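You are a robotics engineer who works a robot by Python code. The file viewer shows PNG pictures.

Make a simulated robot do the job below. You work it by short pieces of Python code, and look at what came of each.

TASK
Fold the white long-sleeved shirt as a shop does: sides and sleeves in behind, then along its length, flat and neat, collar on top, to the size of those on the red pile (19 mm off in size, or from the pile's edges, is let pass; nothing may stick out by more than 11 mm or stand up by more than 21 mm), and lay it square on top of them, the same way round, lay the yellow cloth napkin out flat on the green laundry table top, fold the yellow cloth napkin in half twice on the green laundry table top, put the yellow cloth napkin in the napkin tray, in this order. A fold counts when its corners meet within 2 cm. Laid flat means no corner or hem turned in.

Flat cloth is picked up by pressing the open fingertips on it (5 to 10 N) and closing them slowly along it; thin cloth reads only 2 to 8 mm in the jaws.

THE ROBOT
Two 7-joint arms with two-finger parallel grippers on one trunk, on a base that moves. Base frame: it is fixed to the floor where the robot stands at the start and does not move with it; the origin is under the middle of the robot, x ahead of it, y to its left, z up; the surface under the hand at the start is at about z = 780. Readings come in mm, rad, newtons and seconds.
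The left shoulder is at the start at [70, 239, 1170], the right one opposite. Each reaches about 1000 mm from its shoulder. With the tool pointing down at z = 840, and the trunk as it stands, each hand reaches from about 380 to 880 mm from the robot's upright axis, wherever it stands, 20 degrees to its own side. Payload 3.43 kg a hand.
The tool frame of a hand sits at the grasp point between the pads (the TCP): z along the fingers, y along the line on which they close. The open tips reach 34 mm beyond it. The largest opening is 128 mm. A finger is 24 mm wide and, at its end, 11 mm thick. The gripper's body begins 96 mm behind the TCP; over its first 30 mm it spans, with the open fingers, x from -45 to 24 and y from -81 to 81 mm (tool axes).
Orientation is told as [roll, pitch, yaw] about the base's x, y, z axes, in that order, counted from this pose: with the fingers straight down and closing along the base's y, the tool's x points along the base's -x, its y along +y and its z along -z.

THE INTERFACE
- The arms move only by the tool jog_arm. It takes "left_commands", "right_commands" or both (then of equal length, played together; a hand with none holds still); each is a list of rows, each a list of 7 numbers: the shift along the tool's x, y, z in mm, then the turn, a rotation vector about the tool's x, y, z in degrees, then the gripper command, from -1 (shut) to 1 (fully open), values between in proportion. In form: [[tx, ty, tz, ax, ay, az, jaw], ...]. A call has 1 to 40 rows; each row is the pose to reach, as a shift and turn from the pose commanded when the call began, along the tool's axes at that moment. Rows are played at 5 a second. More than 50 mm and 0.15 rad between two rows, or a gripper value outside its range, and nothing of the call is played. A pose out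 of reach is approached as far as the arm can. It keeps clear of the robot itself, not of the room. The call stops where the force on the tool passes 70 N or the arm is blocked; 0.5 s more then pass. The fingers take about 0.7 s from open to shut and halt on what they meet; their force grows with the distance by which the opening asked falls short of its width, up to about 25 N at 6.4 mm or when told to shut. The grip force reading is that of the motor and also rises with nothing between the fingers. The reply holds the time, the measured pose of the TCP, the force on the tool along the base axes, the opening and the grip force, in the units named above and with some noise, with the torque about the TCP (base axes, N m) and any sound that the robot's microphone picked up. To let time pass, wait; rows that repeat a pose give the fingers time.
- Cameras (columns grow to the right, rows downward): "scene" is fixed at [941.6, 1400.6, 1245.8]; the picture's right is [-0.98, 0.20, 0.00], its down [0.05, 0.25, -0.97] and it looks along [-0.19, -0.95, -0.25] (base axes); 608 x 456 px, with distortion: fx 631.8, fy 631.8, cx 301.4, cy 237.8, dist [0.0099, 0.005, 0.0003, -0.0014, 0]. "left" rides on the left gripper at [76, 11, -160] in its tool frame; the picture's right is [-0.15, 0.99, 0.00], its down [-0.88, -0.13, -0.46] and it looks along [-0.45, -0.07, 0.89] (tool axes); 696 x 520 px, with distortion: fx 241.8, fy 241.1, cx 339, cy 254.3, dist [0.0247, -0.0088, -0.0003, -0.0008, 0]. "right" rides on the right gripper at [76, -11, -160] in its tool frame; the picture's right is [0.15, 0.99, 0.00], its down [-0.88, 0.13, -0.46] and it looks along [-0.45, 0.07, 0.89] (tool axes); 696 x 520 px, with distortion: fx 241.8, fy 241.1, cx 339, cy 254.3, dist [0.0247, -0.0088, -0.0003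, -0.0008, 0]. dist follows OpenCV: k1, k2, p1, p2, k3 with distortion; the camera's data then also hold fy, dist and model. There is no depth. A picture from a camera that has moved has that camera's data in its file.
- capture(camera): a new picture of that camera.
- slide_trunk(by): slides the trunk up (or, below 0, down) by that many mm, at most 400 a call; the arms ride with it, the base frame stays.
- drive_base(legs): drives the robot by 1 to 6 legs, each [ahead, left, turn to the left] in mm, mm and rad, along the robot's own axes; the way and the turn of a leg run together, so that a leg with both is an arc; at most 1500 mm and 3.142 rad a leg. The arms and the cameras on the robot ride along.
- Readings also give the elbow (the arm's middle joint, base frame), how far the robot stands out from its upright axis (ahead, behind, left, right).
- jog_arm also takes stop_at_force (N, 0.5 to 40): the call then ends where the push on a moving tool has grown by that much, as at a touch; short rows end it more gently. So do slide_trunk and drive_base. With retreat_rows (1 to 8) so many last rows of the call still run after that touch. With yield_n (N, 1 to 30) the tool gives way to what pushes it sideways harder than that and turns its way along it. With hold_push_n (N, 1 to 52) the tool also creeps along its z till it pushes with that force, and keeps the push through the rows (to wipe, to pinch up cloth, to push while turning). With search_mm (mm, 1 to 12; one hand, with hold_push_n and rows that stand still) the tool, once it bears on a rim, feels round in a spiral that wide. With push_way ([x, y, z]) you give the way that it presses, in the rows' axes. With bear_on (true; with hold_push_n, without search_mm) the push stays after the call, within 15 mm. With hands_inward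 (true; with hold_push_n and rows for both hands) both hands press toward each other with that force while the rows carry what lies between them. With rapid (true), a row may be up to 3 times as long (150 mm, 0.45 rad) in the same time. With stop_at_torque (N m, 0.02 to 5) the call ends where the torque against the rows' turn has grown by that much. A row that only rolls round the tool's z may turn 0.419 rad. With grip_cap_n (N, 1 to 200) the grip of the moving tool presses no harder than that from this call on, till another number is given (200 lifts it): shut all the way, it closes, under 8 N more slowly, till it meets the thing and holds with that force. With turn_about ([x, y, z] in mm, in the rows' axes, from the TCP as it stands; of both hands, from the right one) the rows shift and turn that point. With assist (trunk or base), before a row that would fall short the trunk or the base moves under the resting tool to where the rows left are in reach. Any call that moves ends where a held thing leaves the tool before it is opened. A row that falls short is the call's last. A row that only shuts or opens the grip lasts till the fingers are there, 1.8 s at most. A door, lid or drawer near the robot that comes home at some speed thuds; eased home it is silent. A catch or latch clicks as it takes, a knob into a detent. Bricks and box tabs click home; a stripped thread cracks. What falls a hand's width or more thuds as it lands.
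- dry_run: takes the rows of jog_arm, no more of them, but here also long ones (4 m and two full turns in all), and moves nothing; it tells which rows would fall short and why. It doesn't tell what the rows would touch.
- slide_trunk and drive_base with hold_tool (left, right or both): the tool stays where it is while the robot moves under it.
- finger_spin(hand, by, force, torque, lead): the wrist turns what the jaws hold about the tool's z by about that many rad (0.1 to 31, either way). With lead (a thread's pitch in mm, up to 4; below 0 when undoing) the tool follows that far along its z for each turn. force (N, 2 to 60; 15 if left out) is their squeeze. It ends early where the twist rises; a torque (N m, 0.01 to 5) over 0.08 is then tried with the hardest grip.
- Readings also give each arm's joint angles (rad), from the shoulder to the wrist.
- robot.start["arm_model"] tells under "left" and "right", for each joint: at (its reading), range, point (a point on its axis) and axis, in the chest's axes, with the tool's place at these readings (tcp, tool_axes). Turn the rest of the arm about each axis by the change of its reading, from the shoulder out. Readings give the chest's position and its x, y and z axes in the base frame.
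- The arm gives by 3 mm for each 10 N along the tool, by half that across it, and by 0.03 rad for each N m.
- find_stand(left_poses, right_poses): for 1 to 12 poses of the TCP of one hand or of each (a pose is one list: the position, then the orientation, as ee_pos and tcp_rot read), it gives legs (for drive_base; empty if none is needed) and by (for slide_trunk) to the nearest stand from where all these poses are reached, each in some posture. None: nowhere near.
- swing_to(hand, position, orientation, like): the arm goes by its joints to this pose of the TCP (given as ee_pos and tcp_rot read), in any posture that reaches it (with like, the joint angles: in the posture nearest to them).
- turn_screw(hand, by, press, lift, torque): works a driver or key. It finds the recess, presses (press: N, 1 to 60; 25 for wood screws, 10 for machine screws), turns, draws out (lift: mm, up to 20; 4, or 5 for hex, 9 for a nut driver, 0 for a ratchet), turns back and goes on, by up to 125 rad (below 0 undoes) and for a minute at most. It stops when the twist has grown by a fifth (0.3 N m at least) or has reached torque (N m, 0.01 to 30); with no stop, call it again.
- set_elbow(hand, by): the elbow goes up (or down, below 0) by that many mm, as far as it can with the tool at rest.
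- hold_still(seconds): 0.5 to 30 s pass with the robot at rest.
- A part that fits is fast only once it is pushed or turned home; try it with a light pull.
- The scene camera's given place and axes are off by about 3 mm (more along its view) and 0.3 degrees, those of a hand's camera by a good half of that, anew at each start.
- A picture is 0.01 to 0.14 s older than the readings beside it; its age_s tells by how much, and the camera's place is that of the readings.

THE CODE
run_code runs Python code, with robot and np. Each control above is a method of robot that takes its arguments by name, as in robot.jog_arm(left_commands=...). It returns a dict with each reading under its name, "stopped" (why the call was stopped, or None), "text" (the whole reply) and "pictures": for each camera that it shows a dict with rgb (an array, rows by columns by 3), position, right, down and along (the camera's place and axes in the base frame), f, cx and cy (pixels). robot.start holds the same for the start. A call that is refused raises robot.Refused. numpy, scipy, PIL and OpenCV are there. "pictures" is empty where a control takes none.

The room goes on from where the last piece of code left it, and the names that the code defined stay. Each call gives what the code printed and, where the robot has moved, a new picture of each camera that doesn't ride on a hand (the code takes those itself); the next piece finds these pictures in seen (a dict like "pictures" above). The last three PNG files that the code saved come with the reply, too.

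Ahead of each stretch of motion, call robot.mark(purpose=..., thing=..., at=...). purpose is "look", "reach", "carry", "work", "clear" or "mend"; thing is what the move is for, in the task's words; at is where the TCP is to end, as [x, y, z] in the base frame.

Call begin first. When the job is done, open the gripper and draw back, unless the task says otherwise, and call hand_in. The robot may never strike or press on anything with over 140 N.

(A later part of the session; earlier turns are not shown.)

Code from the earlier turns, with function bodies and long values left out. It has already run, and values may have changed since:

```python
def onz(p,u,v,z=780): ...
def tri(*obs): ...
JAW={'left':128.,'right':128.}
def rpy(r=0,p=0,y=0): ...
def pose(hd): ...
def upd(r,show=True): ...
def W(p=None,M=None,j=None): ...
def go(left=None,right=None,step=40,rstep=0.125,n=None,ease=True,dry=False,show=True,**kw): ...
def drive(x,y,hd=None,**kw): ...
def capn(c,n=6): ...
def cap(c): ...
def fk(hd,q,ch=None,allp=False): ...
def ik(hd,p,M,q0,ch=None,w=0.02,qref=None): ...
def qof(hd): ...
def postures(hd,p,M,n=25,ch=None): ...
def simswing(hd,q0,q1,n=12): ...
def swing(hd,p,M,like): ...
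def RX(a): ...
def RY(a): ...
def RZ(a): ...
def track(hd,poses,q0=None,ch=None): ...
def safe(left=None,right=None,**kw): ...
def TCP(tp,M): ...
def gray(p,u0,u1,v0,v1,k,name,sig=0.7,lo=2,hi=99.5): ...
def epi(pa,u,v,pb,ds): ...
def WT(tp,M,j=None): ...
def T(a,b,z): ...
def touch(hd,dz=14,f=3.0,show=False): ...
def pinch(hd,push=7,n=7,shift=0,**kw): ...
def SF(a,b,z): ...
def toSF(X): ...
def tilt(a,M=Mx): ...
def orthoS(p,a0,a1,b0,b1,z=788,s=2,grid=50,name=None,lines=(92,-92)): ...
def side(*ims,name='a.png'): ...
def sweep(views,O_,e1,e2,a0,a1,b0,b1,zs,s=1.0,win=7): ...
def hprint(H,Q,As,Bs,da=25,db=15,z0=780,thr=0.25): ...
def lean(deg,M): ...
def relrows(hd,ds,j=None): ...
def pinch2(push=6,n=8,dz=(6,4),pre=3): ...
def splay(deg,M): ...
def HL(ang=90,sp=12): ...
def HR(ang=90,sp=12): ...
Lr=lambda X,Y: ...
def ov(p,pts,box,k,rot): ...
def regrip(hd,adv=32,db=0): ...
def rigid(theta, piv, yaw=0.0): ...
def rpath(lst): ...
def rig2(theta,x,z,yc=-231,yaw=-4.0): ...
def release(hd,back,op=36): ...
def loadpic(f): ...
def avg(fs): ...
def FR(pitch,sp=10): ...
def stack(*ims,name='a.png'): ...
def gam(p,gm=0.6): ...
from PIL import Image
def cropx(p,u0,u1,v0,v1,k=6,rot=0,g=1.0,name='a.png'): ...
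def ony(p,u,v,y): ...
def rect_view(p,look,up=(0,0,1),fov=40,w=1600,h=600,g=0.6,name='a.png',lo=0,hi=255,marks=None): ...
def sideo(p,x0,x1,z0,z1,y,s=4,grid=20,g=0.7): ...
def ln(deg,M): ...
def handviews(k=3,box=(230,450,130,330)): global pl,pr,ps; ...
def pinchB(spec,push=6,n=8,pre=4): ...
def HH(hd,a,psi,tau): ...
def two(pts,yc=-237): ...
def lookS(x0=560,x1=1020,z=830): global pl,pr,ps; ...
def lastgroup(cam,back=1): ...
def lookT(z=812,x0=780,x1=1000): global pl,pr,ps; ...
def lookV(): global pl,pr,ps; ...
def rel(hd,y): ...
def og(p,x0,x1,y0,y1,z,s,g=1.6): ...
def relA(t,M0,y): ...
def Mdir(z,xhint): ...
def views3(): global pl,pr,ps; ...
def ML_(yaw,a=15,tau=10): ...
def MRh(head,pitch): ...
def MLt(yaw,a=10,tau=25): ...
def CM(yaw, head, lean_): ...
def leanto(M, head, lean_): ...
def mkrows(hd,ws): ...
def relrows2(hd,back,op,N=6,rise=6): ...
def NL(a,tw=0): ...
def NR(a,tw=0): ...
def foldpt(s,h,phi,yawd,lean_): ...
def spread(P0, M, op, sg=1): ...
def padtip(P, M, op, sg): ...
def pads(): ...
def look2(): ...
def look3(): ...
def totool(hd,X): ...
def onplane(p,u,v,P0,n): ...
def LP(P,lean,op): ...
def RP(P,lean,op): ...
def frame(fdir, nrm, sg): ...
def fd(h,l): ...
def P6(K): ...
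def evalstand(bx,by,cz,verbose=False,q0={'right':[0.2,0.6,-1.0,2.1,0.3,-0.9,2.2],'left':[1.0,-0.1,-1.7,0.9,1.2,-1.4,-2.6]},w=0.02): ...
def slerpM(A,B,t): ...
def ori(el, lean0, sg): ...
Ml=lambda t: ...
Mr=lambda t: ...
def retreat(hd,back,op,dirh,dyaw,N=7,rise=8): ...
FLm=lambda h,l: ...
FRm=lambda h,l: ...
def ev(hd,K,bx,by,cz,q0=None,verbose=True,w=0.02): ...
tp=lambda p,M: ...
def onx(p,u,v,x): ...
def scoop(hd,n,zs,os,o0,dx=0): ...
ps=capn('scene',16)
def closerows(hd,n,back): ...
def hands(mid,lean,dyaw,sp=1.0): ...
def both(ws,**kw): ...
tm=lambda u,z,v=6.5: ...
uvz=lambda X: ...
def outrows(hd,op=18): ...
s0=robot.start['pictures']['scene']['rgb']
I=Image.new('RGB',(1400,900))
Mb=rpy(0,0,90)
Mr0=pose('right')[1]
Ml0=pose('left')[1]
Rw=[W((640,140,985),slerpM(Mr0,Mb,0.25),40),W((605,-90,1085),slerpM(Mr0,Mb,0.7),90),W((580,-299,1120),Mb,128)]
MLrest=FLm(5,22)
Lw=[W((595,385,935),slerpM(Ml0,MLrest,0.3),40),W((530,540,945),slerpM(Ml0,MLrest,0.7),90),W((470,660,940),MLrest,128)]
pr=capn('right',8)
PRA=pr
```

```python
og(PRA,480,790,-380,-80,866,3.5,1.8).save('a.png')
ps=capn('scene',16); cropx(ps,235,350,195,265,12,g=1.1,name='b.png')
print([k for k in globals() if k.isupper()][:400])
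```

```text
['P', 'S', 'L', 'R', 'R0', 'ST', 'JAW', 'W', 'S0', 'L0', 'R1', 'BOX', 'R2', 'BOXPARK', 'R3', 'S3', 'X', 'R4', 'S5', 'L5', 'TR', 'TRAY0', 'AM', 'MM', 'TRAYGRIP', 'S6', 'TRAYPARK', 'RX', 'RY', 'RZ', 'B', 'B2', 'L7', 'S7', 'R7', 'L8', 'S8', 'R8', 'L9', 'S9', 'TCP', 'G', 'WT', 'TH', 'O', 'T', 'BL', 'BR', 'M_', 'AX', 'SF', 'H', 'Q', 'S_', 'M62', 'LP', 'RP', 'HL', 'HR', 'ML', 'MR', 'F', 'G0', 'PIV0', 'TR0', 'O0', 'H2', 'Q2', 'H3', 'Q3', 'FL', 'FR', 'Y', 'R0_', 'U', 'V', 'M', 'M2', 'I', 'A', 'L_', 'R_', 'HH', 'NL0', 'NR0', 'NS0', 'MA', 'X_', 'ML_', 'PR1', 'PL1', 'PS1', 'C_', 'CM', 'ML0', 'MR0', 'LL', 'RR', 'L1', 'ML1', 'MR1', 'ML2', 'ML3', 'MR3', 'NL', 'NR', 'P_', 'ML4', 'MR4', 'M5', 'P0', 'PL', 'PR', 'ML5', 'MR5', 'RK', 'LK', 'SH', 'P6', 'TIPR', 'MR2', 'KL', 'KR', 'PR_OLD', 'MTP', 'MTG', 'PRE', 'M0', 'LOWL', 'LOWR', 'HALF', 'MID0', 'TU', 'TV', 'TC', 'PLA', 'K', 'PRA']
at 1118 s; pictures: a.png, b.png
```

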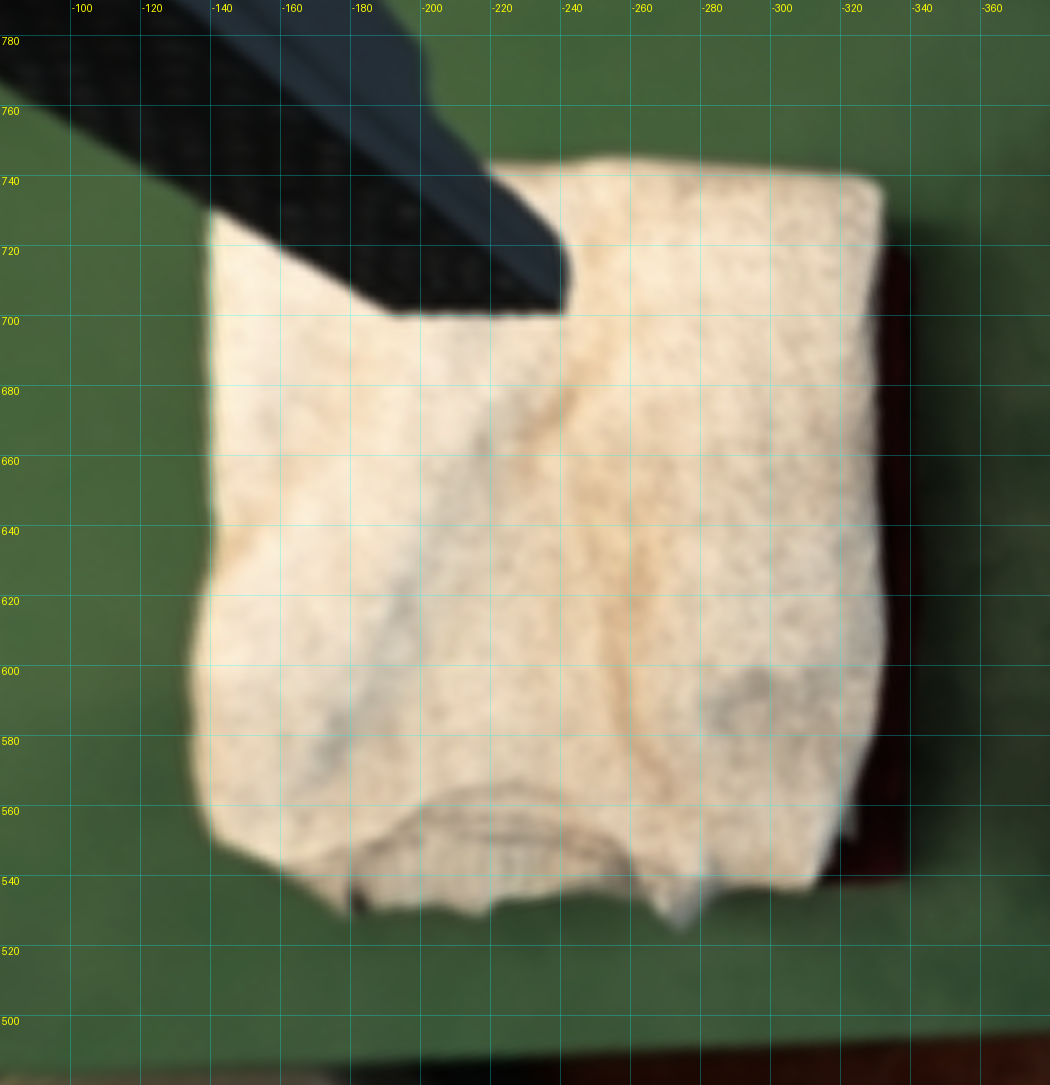

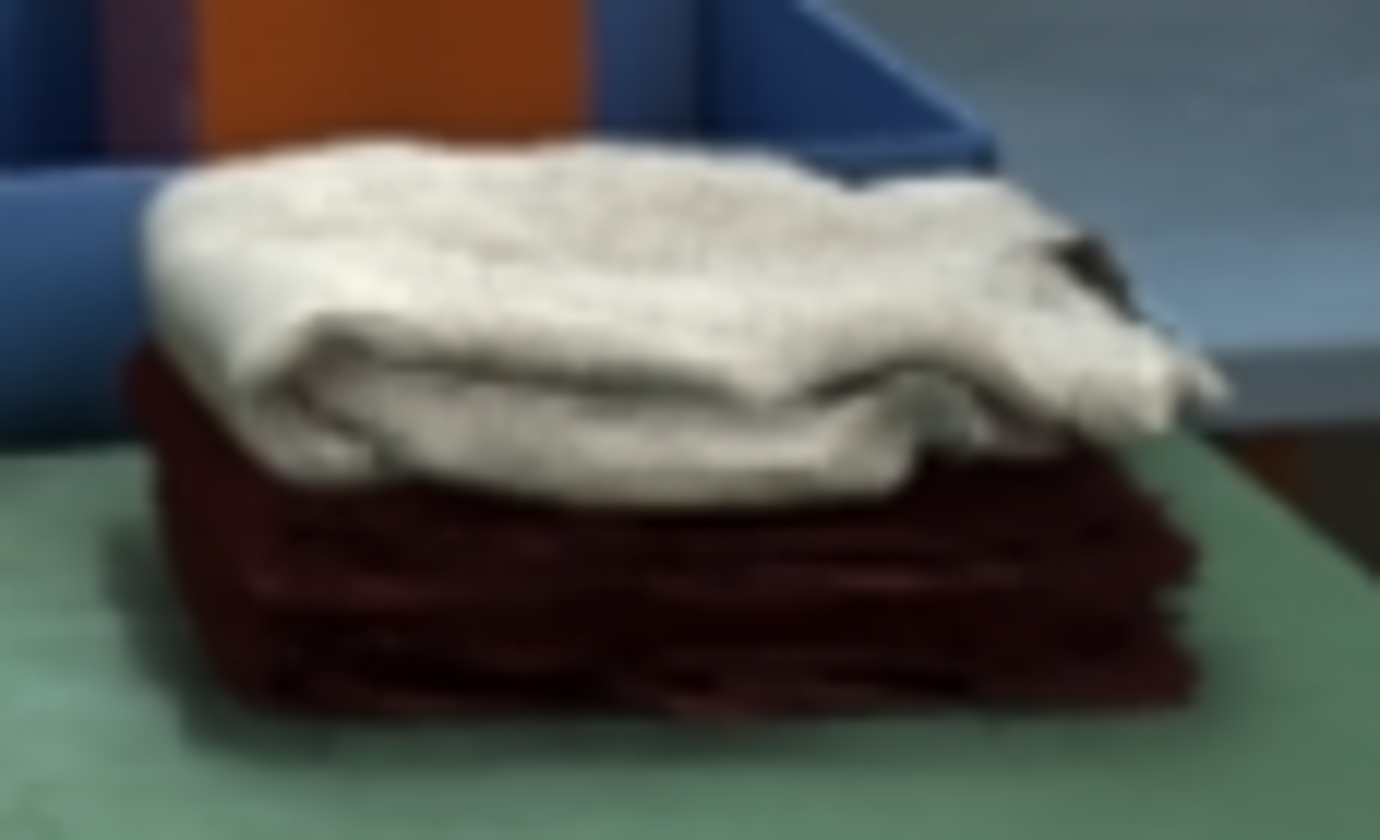

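```python
robot.mark(purpose='reach',thing='orange box',at=[666,-550,994])
r=drive(147,0,0.0)
pr=capn('right',6)
Image.fromarray(pr['rgb']).resize((1392,1040),Image.BICUBIC).save('b.png')
og(pr,560,780,-680,-420,1039,4,1.0).save('a.png')
```

```text
t 1120.8 stopped: None base [151.6, 0.3, 0.006] chestz 1348.4
  left [559.3, 403.9, 939.5] [22.3, -0.1, -85.4] F [-0.4, -0.2, 0.0] open 127.9 gf 0.0 elb [278.3, 657.5, 1267.6]
  right [657.2, -560.7, 1119.6] [-0.1, -0.1, 89.5] F [0.2, -0.4, -0.5] open 125.5 gf 0.0 elb [336.5, -647.4, 1288.3]
at 1121 s; pictures: scene, b.png, a.png
```

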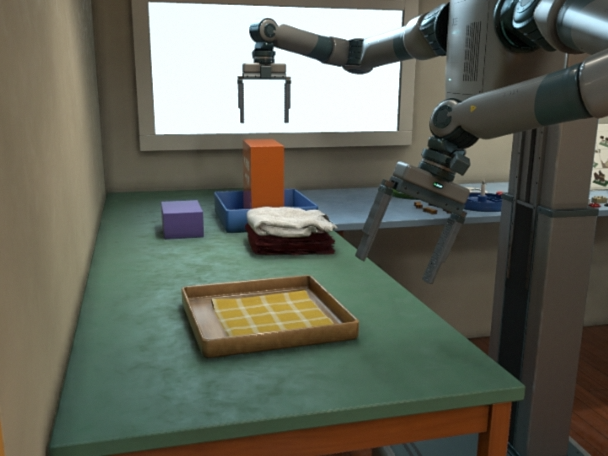

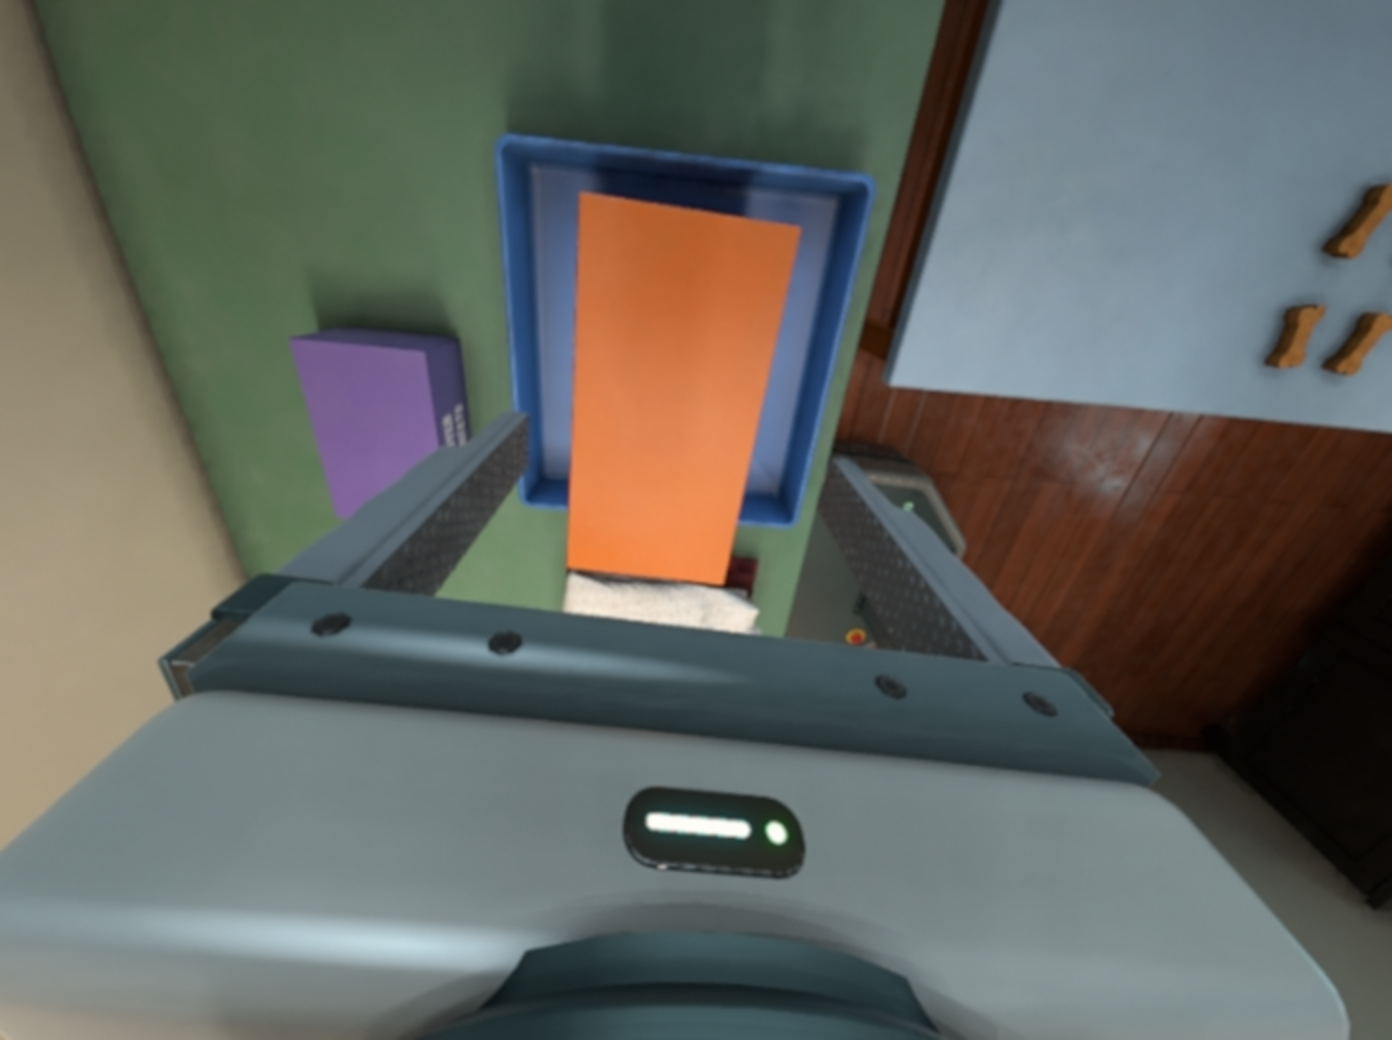

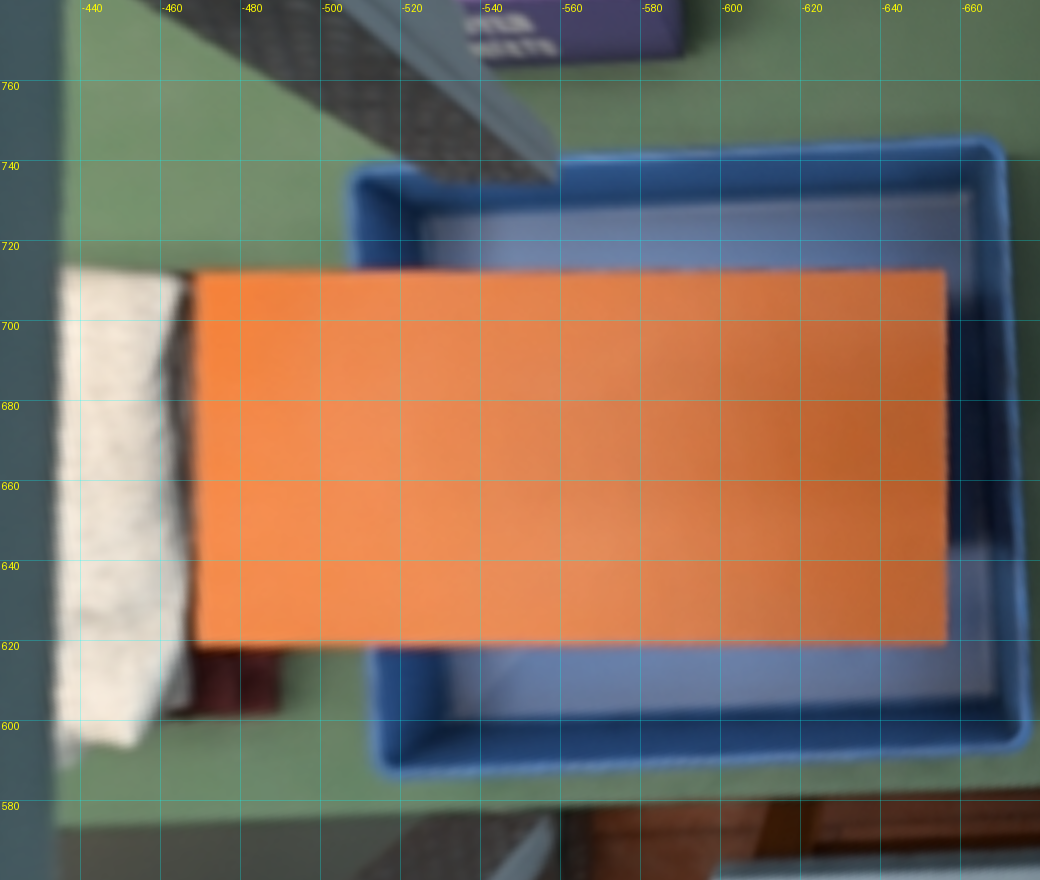

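```python
print(tri((PRA,321,8),(pr,362,292)),onz(PRA,270,60,785),onz(PRA,331,71,785))
r=go(right=[W((664,-558,1085),Mb,128),W((665.3,-558,1040),Mb,128),W((665.3,-558,994),Mb,128)],step=30)
if not r['stopped']:
    r=robot.jog_arm(right_commands=[[0,0,0,0,0,0,-1]]); upd(r); JAW['right']=0
pr=capn('right',3); Image.fromarray(pr['rgb']).save('a.png')
```

```text
(array([ 614.5, -457.9, 1022.9]), [array([ 0.4, -0.1]), array([-0.2,  0. ])]) [ 713.6 -459.2  785. ] [ 614.9 -460.1  785. ]
t 1122.5 stopped: None base [151.6, 0.3, 0.006] chestz 1348.4
  left [559.4, 403.6, 939.6] [22.3, 0.1, -85.4] F [0.4, -1.3, -0.5] open 127.9 gf 0.1 elb [278.3, 657.5, 1267.6]
  right [666.1, -558.6, 994.4] [0.0, -0.1, 90.0] F [-0.4, 0.4, 0.2] open 125.5 gf 0.0 elb [336.8, -637.7, 1245.9]
  > right joints allow a turn about the tool's z of: [4.363, -1.745]
t 1123.6 stopped: None base [151.5, 0.3, 0.006] chestz 1348.3
  left [559.4, 403.5, 939.7] [22.3, 0.1, -85.4] F [-0.3, -1.3, 0.5] open 127.9 gf 0.0 elb [283.5, 658.7, 1267.8]
  right [666.7, -558.9, 993.0] [0.1, -0.1, 90.0] F [-3.0, 0.9, 0.5] open 99.9 gf 25.2 elb [336.8, -637.7, 1245.9]
  > right joints allow a turn about the tool's z of: [4.363, -1.745]
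at 1124 s; pictures: scene, a.png
```

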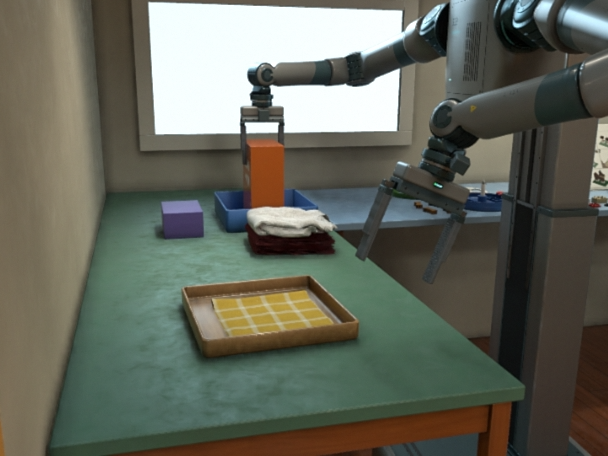

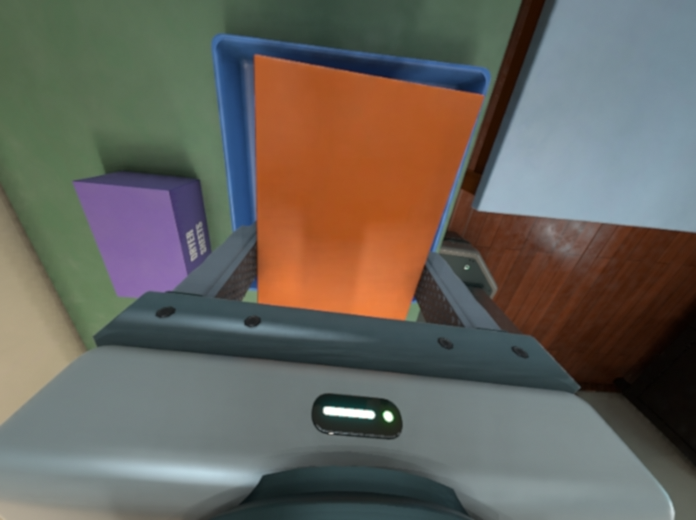

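```python
robot.mark(purpose='carry',thing='orange box',at=[833,-11,990])
r=safe(right=[W((666.5,-558.7,1012),Mb,0),W((667,-558,1070),Mb,0),W((672,-555,1135),Mb,0)],step=20)
pr=capn('right',3); Image.fromarray(pr['rgb']).save('a.png'); print(r['right_moment'])
go(right=[W((770,-470,1140),Mb,0),W((840,-300,1130),Mb,0),W((845,-120,1085),Mb,0),W((834,-14,1030),Mb,0)],step=28,dry=True)
```

```text
dry 9 every row is in reach
t 1126.5 stopped: None base [151.6, 0.3, 0.006] chestz 1348.9
  left [561.2, 403.4, 940.7] [22.1, 0.2, -85.5] F [0.3, -0.1, -0.1] open 127.9 gf 0.0 elb [281.1, 656.1, 1268.5]
  right [672.5, -553.4, 1136.3] [-0.2, -0.1, 90.1] F [-0.2, 0.4, -18.9] open 99.9 gf 24.9 elb [352.1, -639.7, 1285.0]
  > right joints allow a turn about the tool's z of: [4.189, -1.745]
[-0.07, 0.0, 0.01]
dry 24 every row is in reach
at 1127 s; pictures: scene, a.png
```

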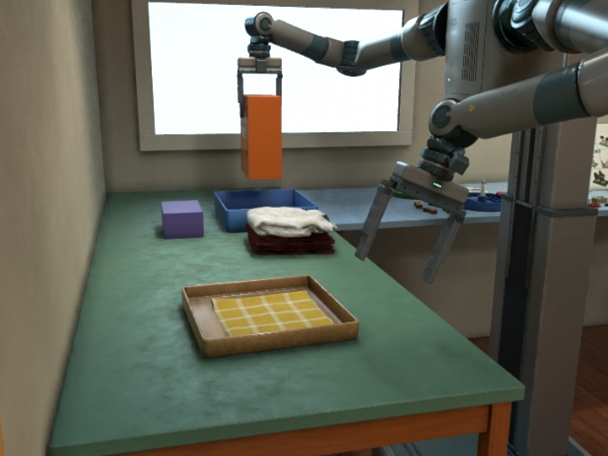

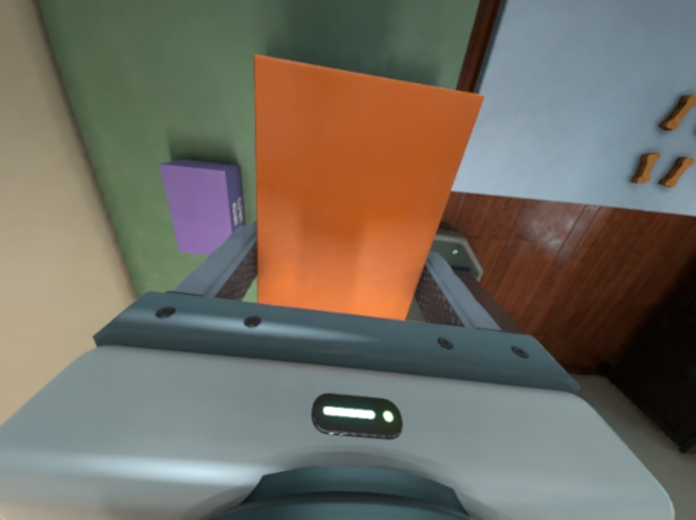

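```python
r=go(right=[W((770,-470,1140),Mb,0),W((840,-300,1130),Mb,0),W((845,-120,1090),Mb,0),W((835,-18,1040),Mb,0),W((833,-11,1003),Mb,0)],step=28)
ps=capn('scene',8)
I=Image.new('RGB',(1400,700))
I.paste(Image.fromarray(s0[120:320,150:350]).resize((700,700),Image.BICUBIC),(0,0)); I.paste(Image.fromarray(ps['rgb'][120:320,150:350]).resize((700,700),Image.BICUBIC),(700,0)); I.save('a.png')
pl=capn('left',4); Image.fromarray(pl['rgb']).save('b.png')
```

```text
t 1132.9 stopped: None base [151.6, 0.3, 0.006] chestz 1348.9
  left [560.8, 405.8, 937.5] [22.0, -0.1, -85.5] F [0.5, 0.0, 0.5] open 127.9 gf 0.0 elb [281.1, 656.1, 1268.5]
  right [833.8, -10.3, 1000.2] [0.1, 0.2, 90.0] F [0.0, -0.2, -19.3] open 99.9 gf 24.9 elb [626.9, -283.6, 1223.8]
  > right joints allow a turn about the tool's z of: [3.84, -2.443]
at 1133 s; pictures: scene, a.png, b.png
```

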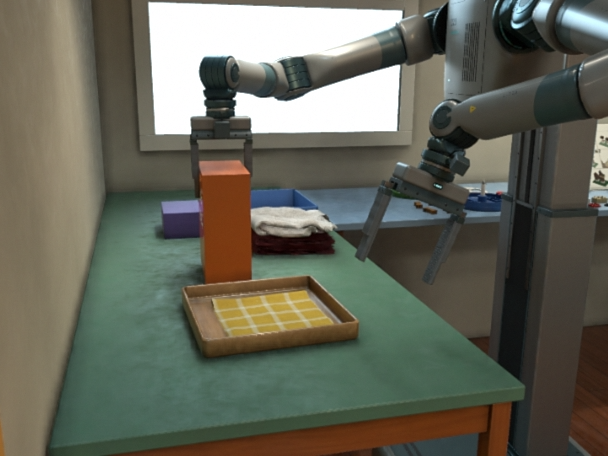

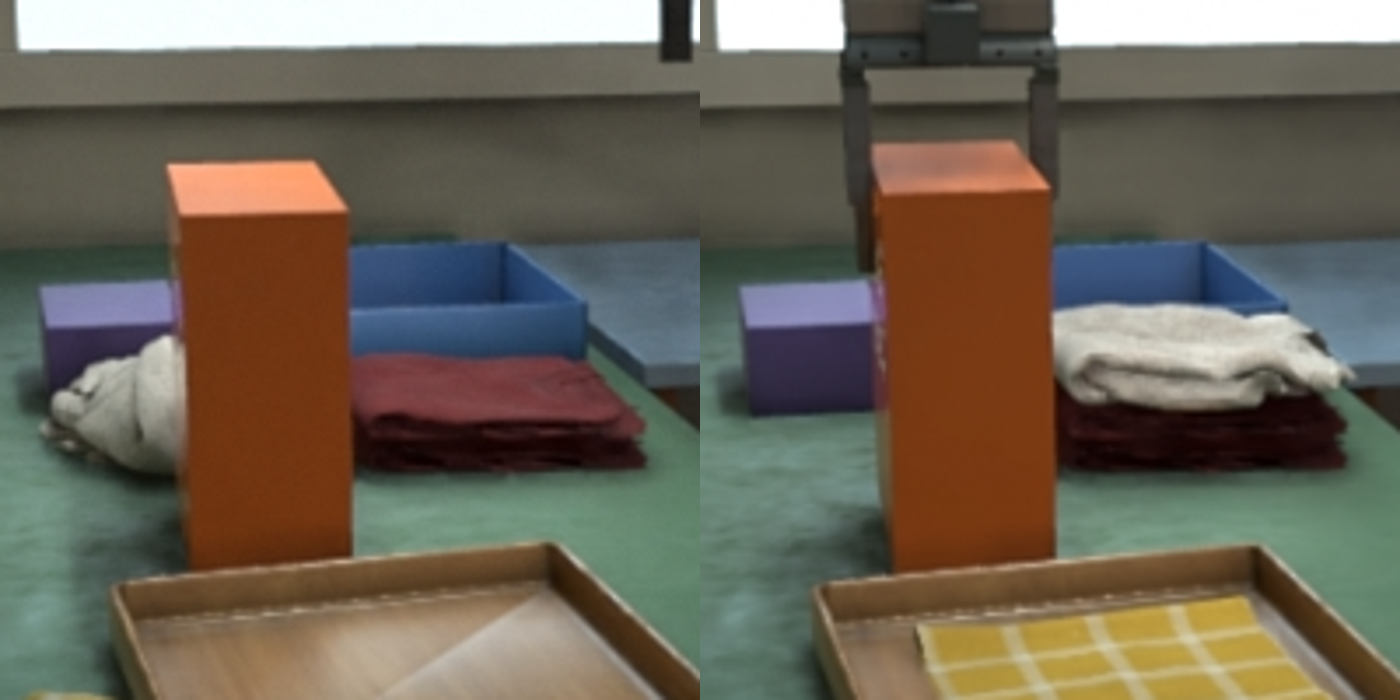

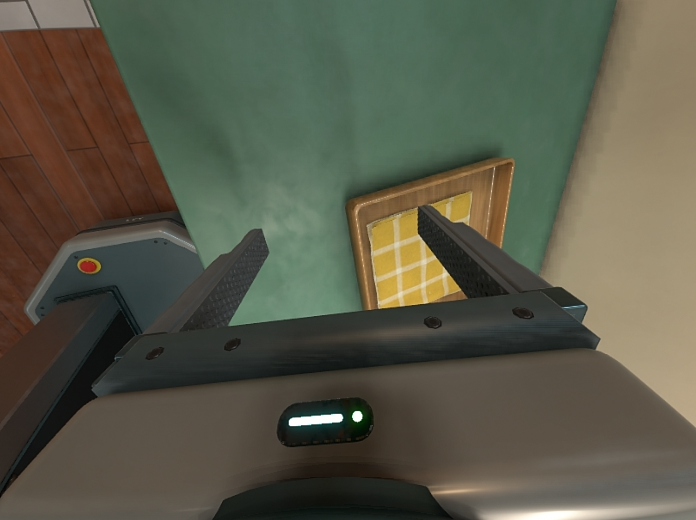

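```python
r=robot.jog_arm(right_commands=relrows('right',[[0.4,0,-z] for z in (3,6,9,11,13,15,17,19,21)],0),stop_at_force=15); upd(r)
```

```text
t 1135.5 stopped: stopped in row 9 (right hand): the force on the tool changed by as much as was asked; the commanded pose now lies on the row's line, as far along as the tool got base [151.6, 0.3, 0.006] chestz 1348.8
  left [561.0, 405.9, 937.4] [22.0, -0.1, -85.5] F [-0.6, 0.0, -1.0] open 127.9 gf 0.0 elb [284.4, 657.1, 1271.3]
  right [832.5, -13.1, 986.3] [0.2, 0.1, 90.0] F [-0.6, -0.1, -14.3] open 99.9 gf 25.0 elb [624.4, -284.7, 1217.8]
  > right joints allow a turn about the tool's z of: [3.84, -2.443]
  > stopped in row 9 (right hand): the force on the tool changed by as much as was asked; the commanded pose now lies on the row's line, as far along as the tool got
at 1136 s; pictures: scene
```

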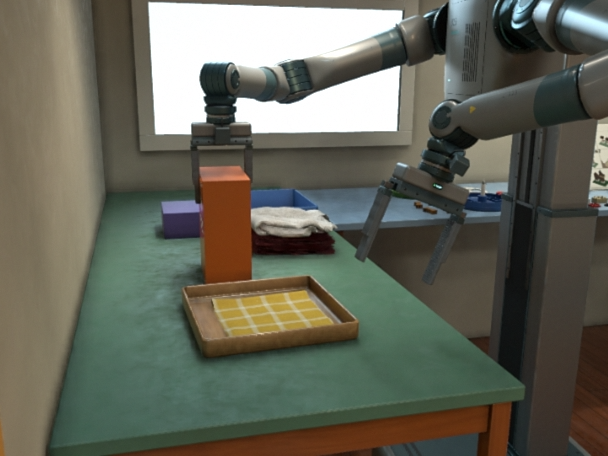

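```python
r=robot.jog_arm(right_commands=[[0,0,2,0,0,0,-1],[0,0,4,0,0,0,-1]]); upd(r,False); print(r['right_wrist_force'],r['right_ee_pos'])
robot.mark(purpose='clear',thing='orange box',at=[600,-60,1110])
r=robot.jog_arm(right_commands=[[0,0,0,0,0,0,1]]); upd(r,False); JAW['right']=128; print(r['right_opening'],r['right_wrist_force'],r['right_ee_pos'])
if r['right_opening']>120:
    p0,M0=pose('right')
    r=safe(right=[W(p0+[0,0,50],M0,128),W(p0+[0,0,100],M0,128),W((760,-30,1115),M0,128),W((620,-70,1110),rpy(-12,0,90),128)],step=35)
ps=capn('scene',12); pr=capn('right',6); pl=capn('left',6)
I=Image.new('RGB',(1400,840))
I.paste(Image.fromarray(s0[120:360,150:350]).resize((700,840),Image.BICUBIC),(0,0)); I.paste(Image.fromarray(ps['rgb'][120:360,150:350]).resize((700,840),Image.BICUBIC),(700,0)); I.save('a.png')
Image.fromarray(pr['rgb']).resize((1392,1040),Image.BICUBIC).save('b.png')
```

```text
[0.7, -0.1, -5.3] [832.1, -13.1, 986.2]
128.0 [-0.3, 0.1, -0.2] [831.2, -12.8, 986.5]
dry 11 every row is in reach
t 1141.7 stopped: None base [151.6, 0.3, 0.006] chestz 1349.1
  left [559.6, 405.4, 938.6] [22.0, -0.1, -85.5] F [0.3, -0.7, -0.1] open 127.9 gf 0.1 elb [282.9, 658.3, 1270.5]
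  right [624.0, -70.7, 1104.0] [-11.9, 0.1, 90.1] F [0.2, -0.3, 0.1] open 128.0 gf 0.0 elb [611.4, -403.9, 1295.7]
  > right joints allow a turn about the tool's z of: [2.793, -3.316]
at 1142 s; pictures: scene, a.png, b.png
```

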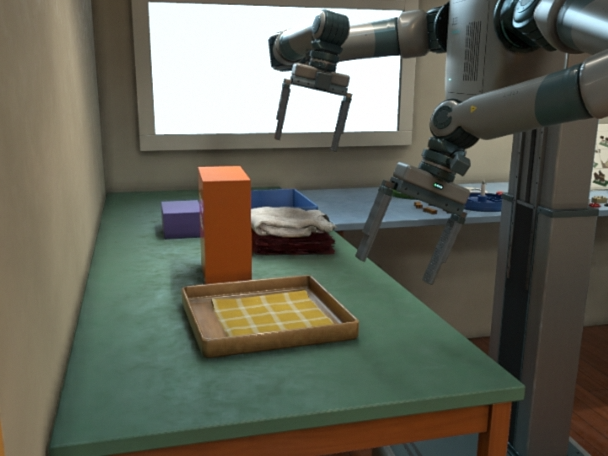

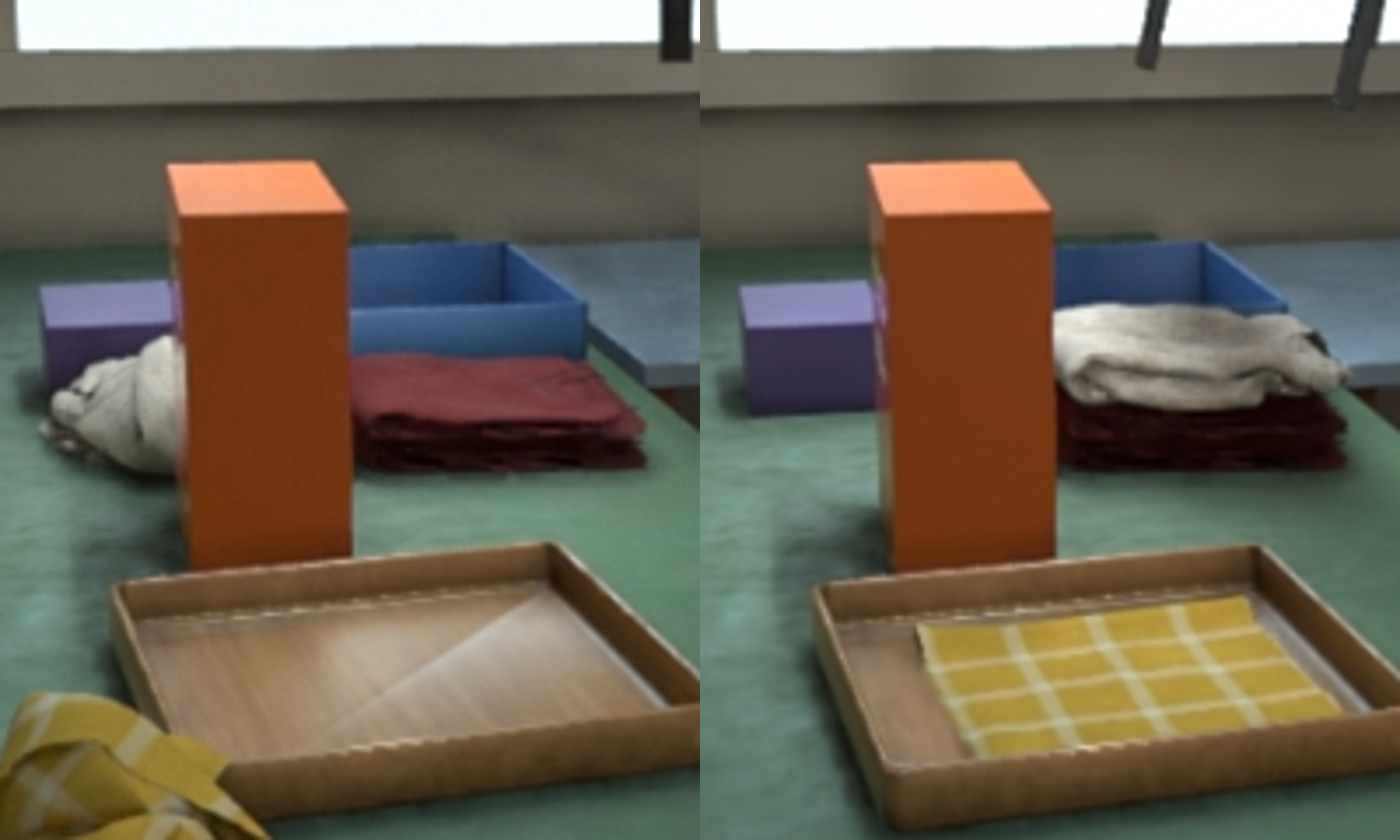

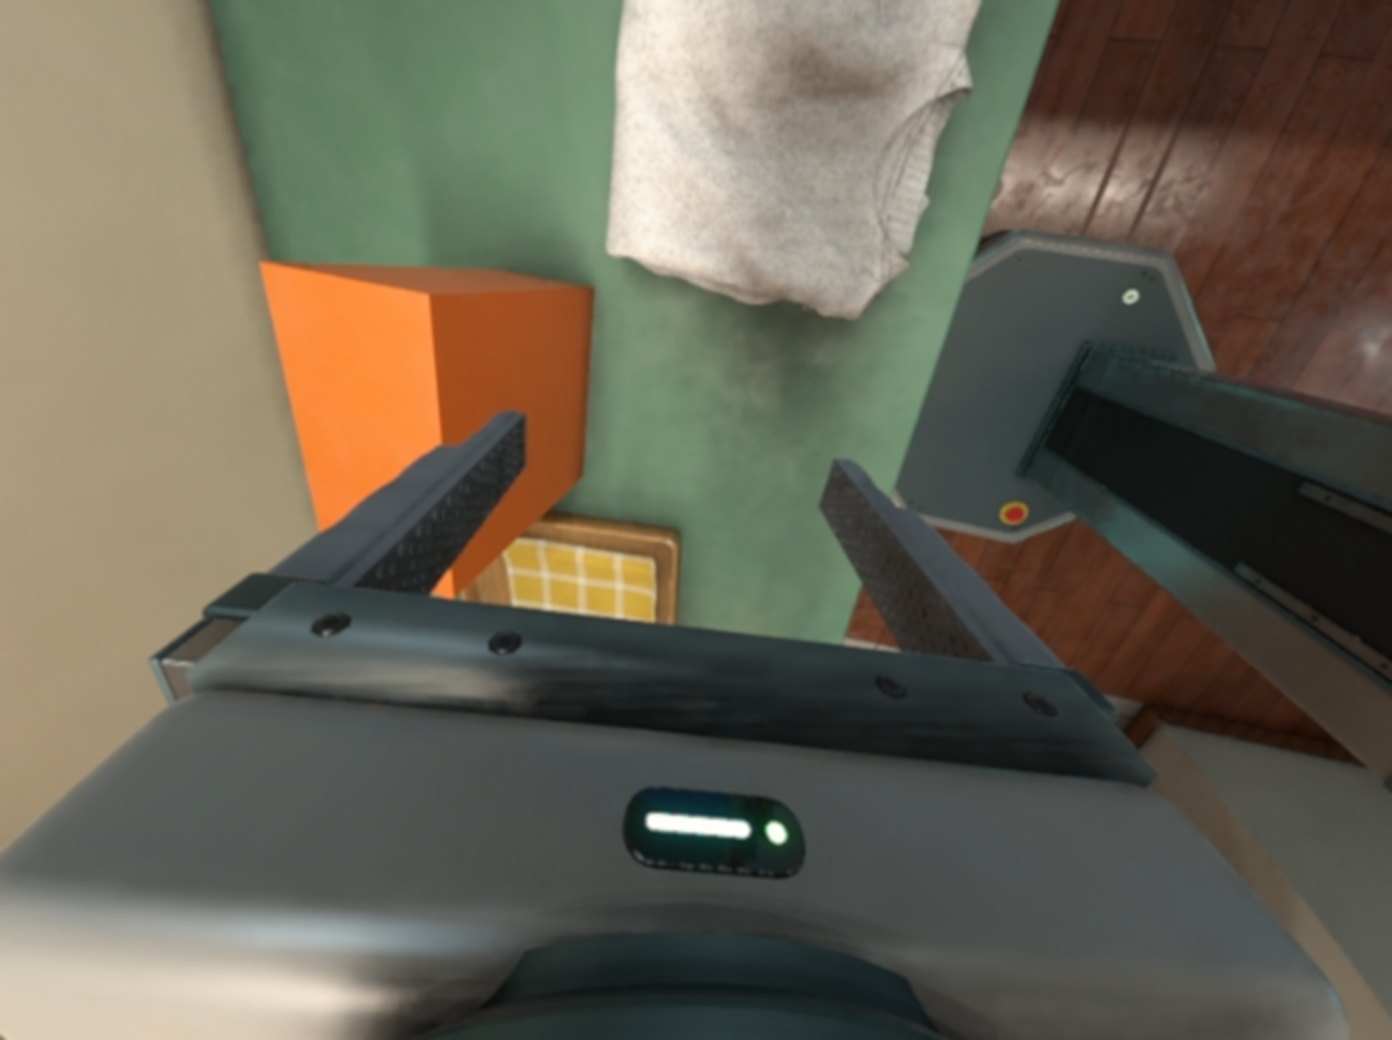

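```python
og(pr,480,790,-340,-80,862,3.5,1.3).save('a.png')
for nm,o in [('far-left',((pr,305,124),(ps,259.5,223))),('shoulder-left',((pr,428,157.5),(ps,323,230.5))),('collar R',((pr,484.5,45),(PRA,367,203.5))),('collar L',((pr,454,132),(PRA,355.5,252)))]:
    print(nm,tri(*o))
I=Image.new('RGB',(1216,456)); I.paste(Image.fromarray(s0),(0,0)); I.paste(Image.fromarray(ps['rgb']),(608,0)); I.save('b.png')
```

```text
far-left (array([ 732.2, -146.5,  878.6]), [array([1.3, 0.5]), array([-0.8, -0.2])])
shoulder-left (array([ 558.2, -132.2,  854.6]), [array([-6.1, -2.6]), array([ 3.7, -0.4])])
collar R (array([ 520.1, -267.3,  839.6]), [array([-0.4, -0.1]), array([0.3, 0.1])])
collar L (array([ 523.4, -168.2,  844.6]), [array([-0.6, -0.2]), array([0.4, 0.1])])
at 1142 s; pictures: a.png, b.png
```

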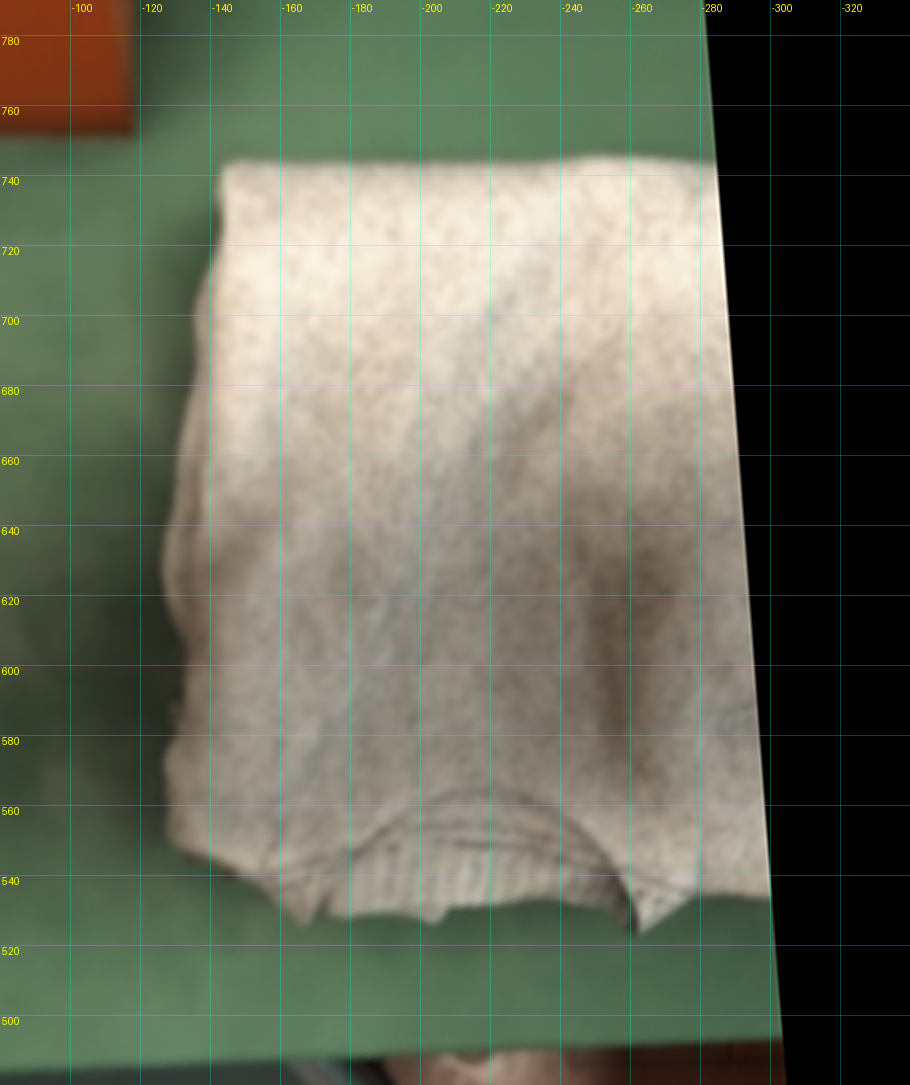

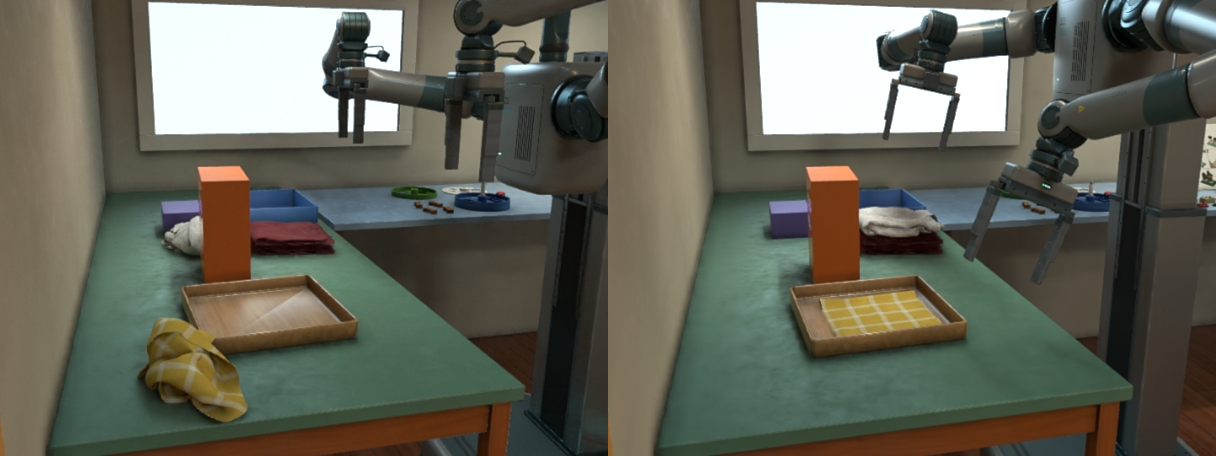

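Request:
hand_in()

```text
Handed in.
```

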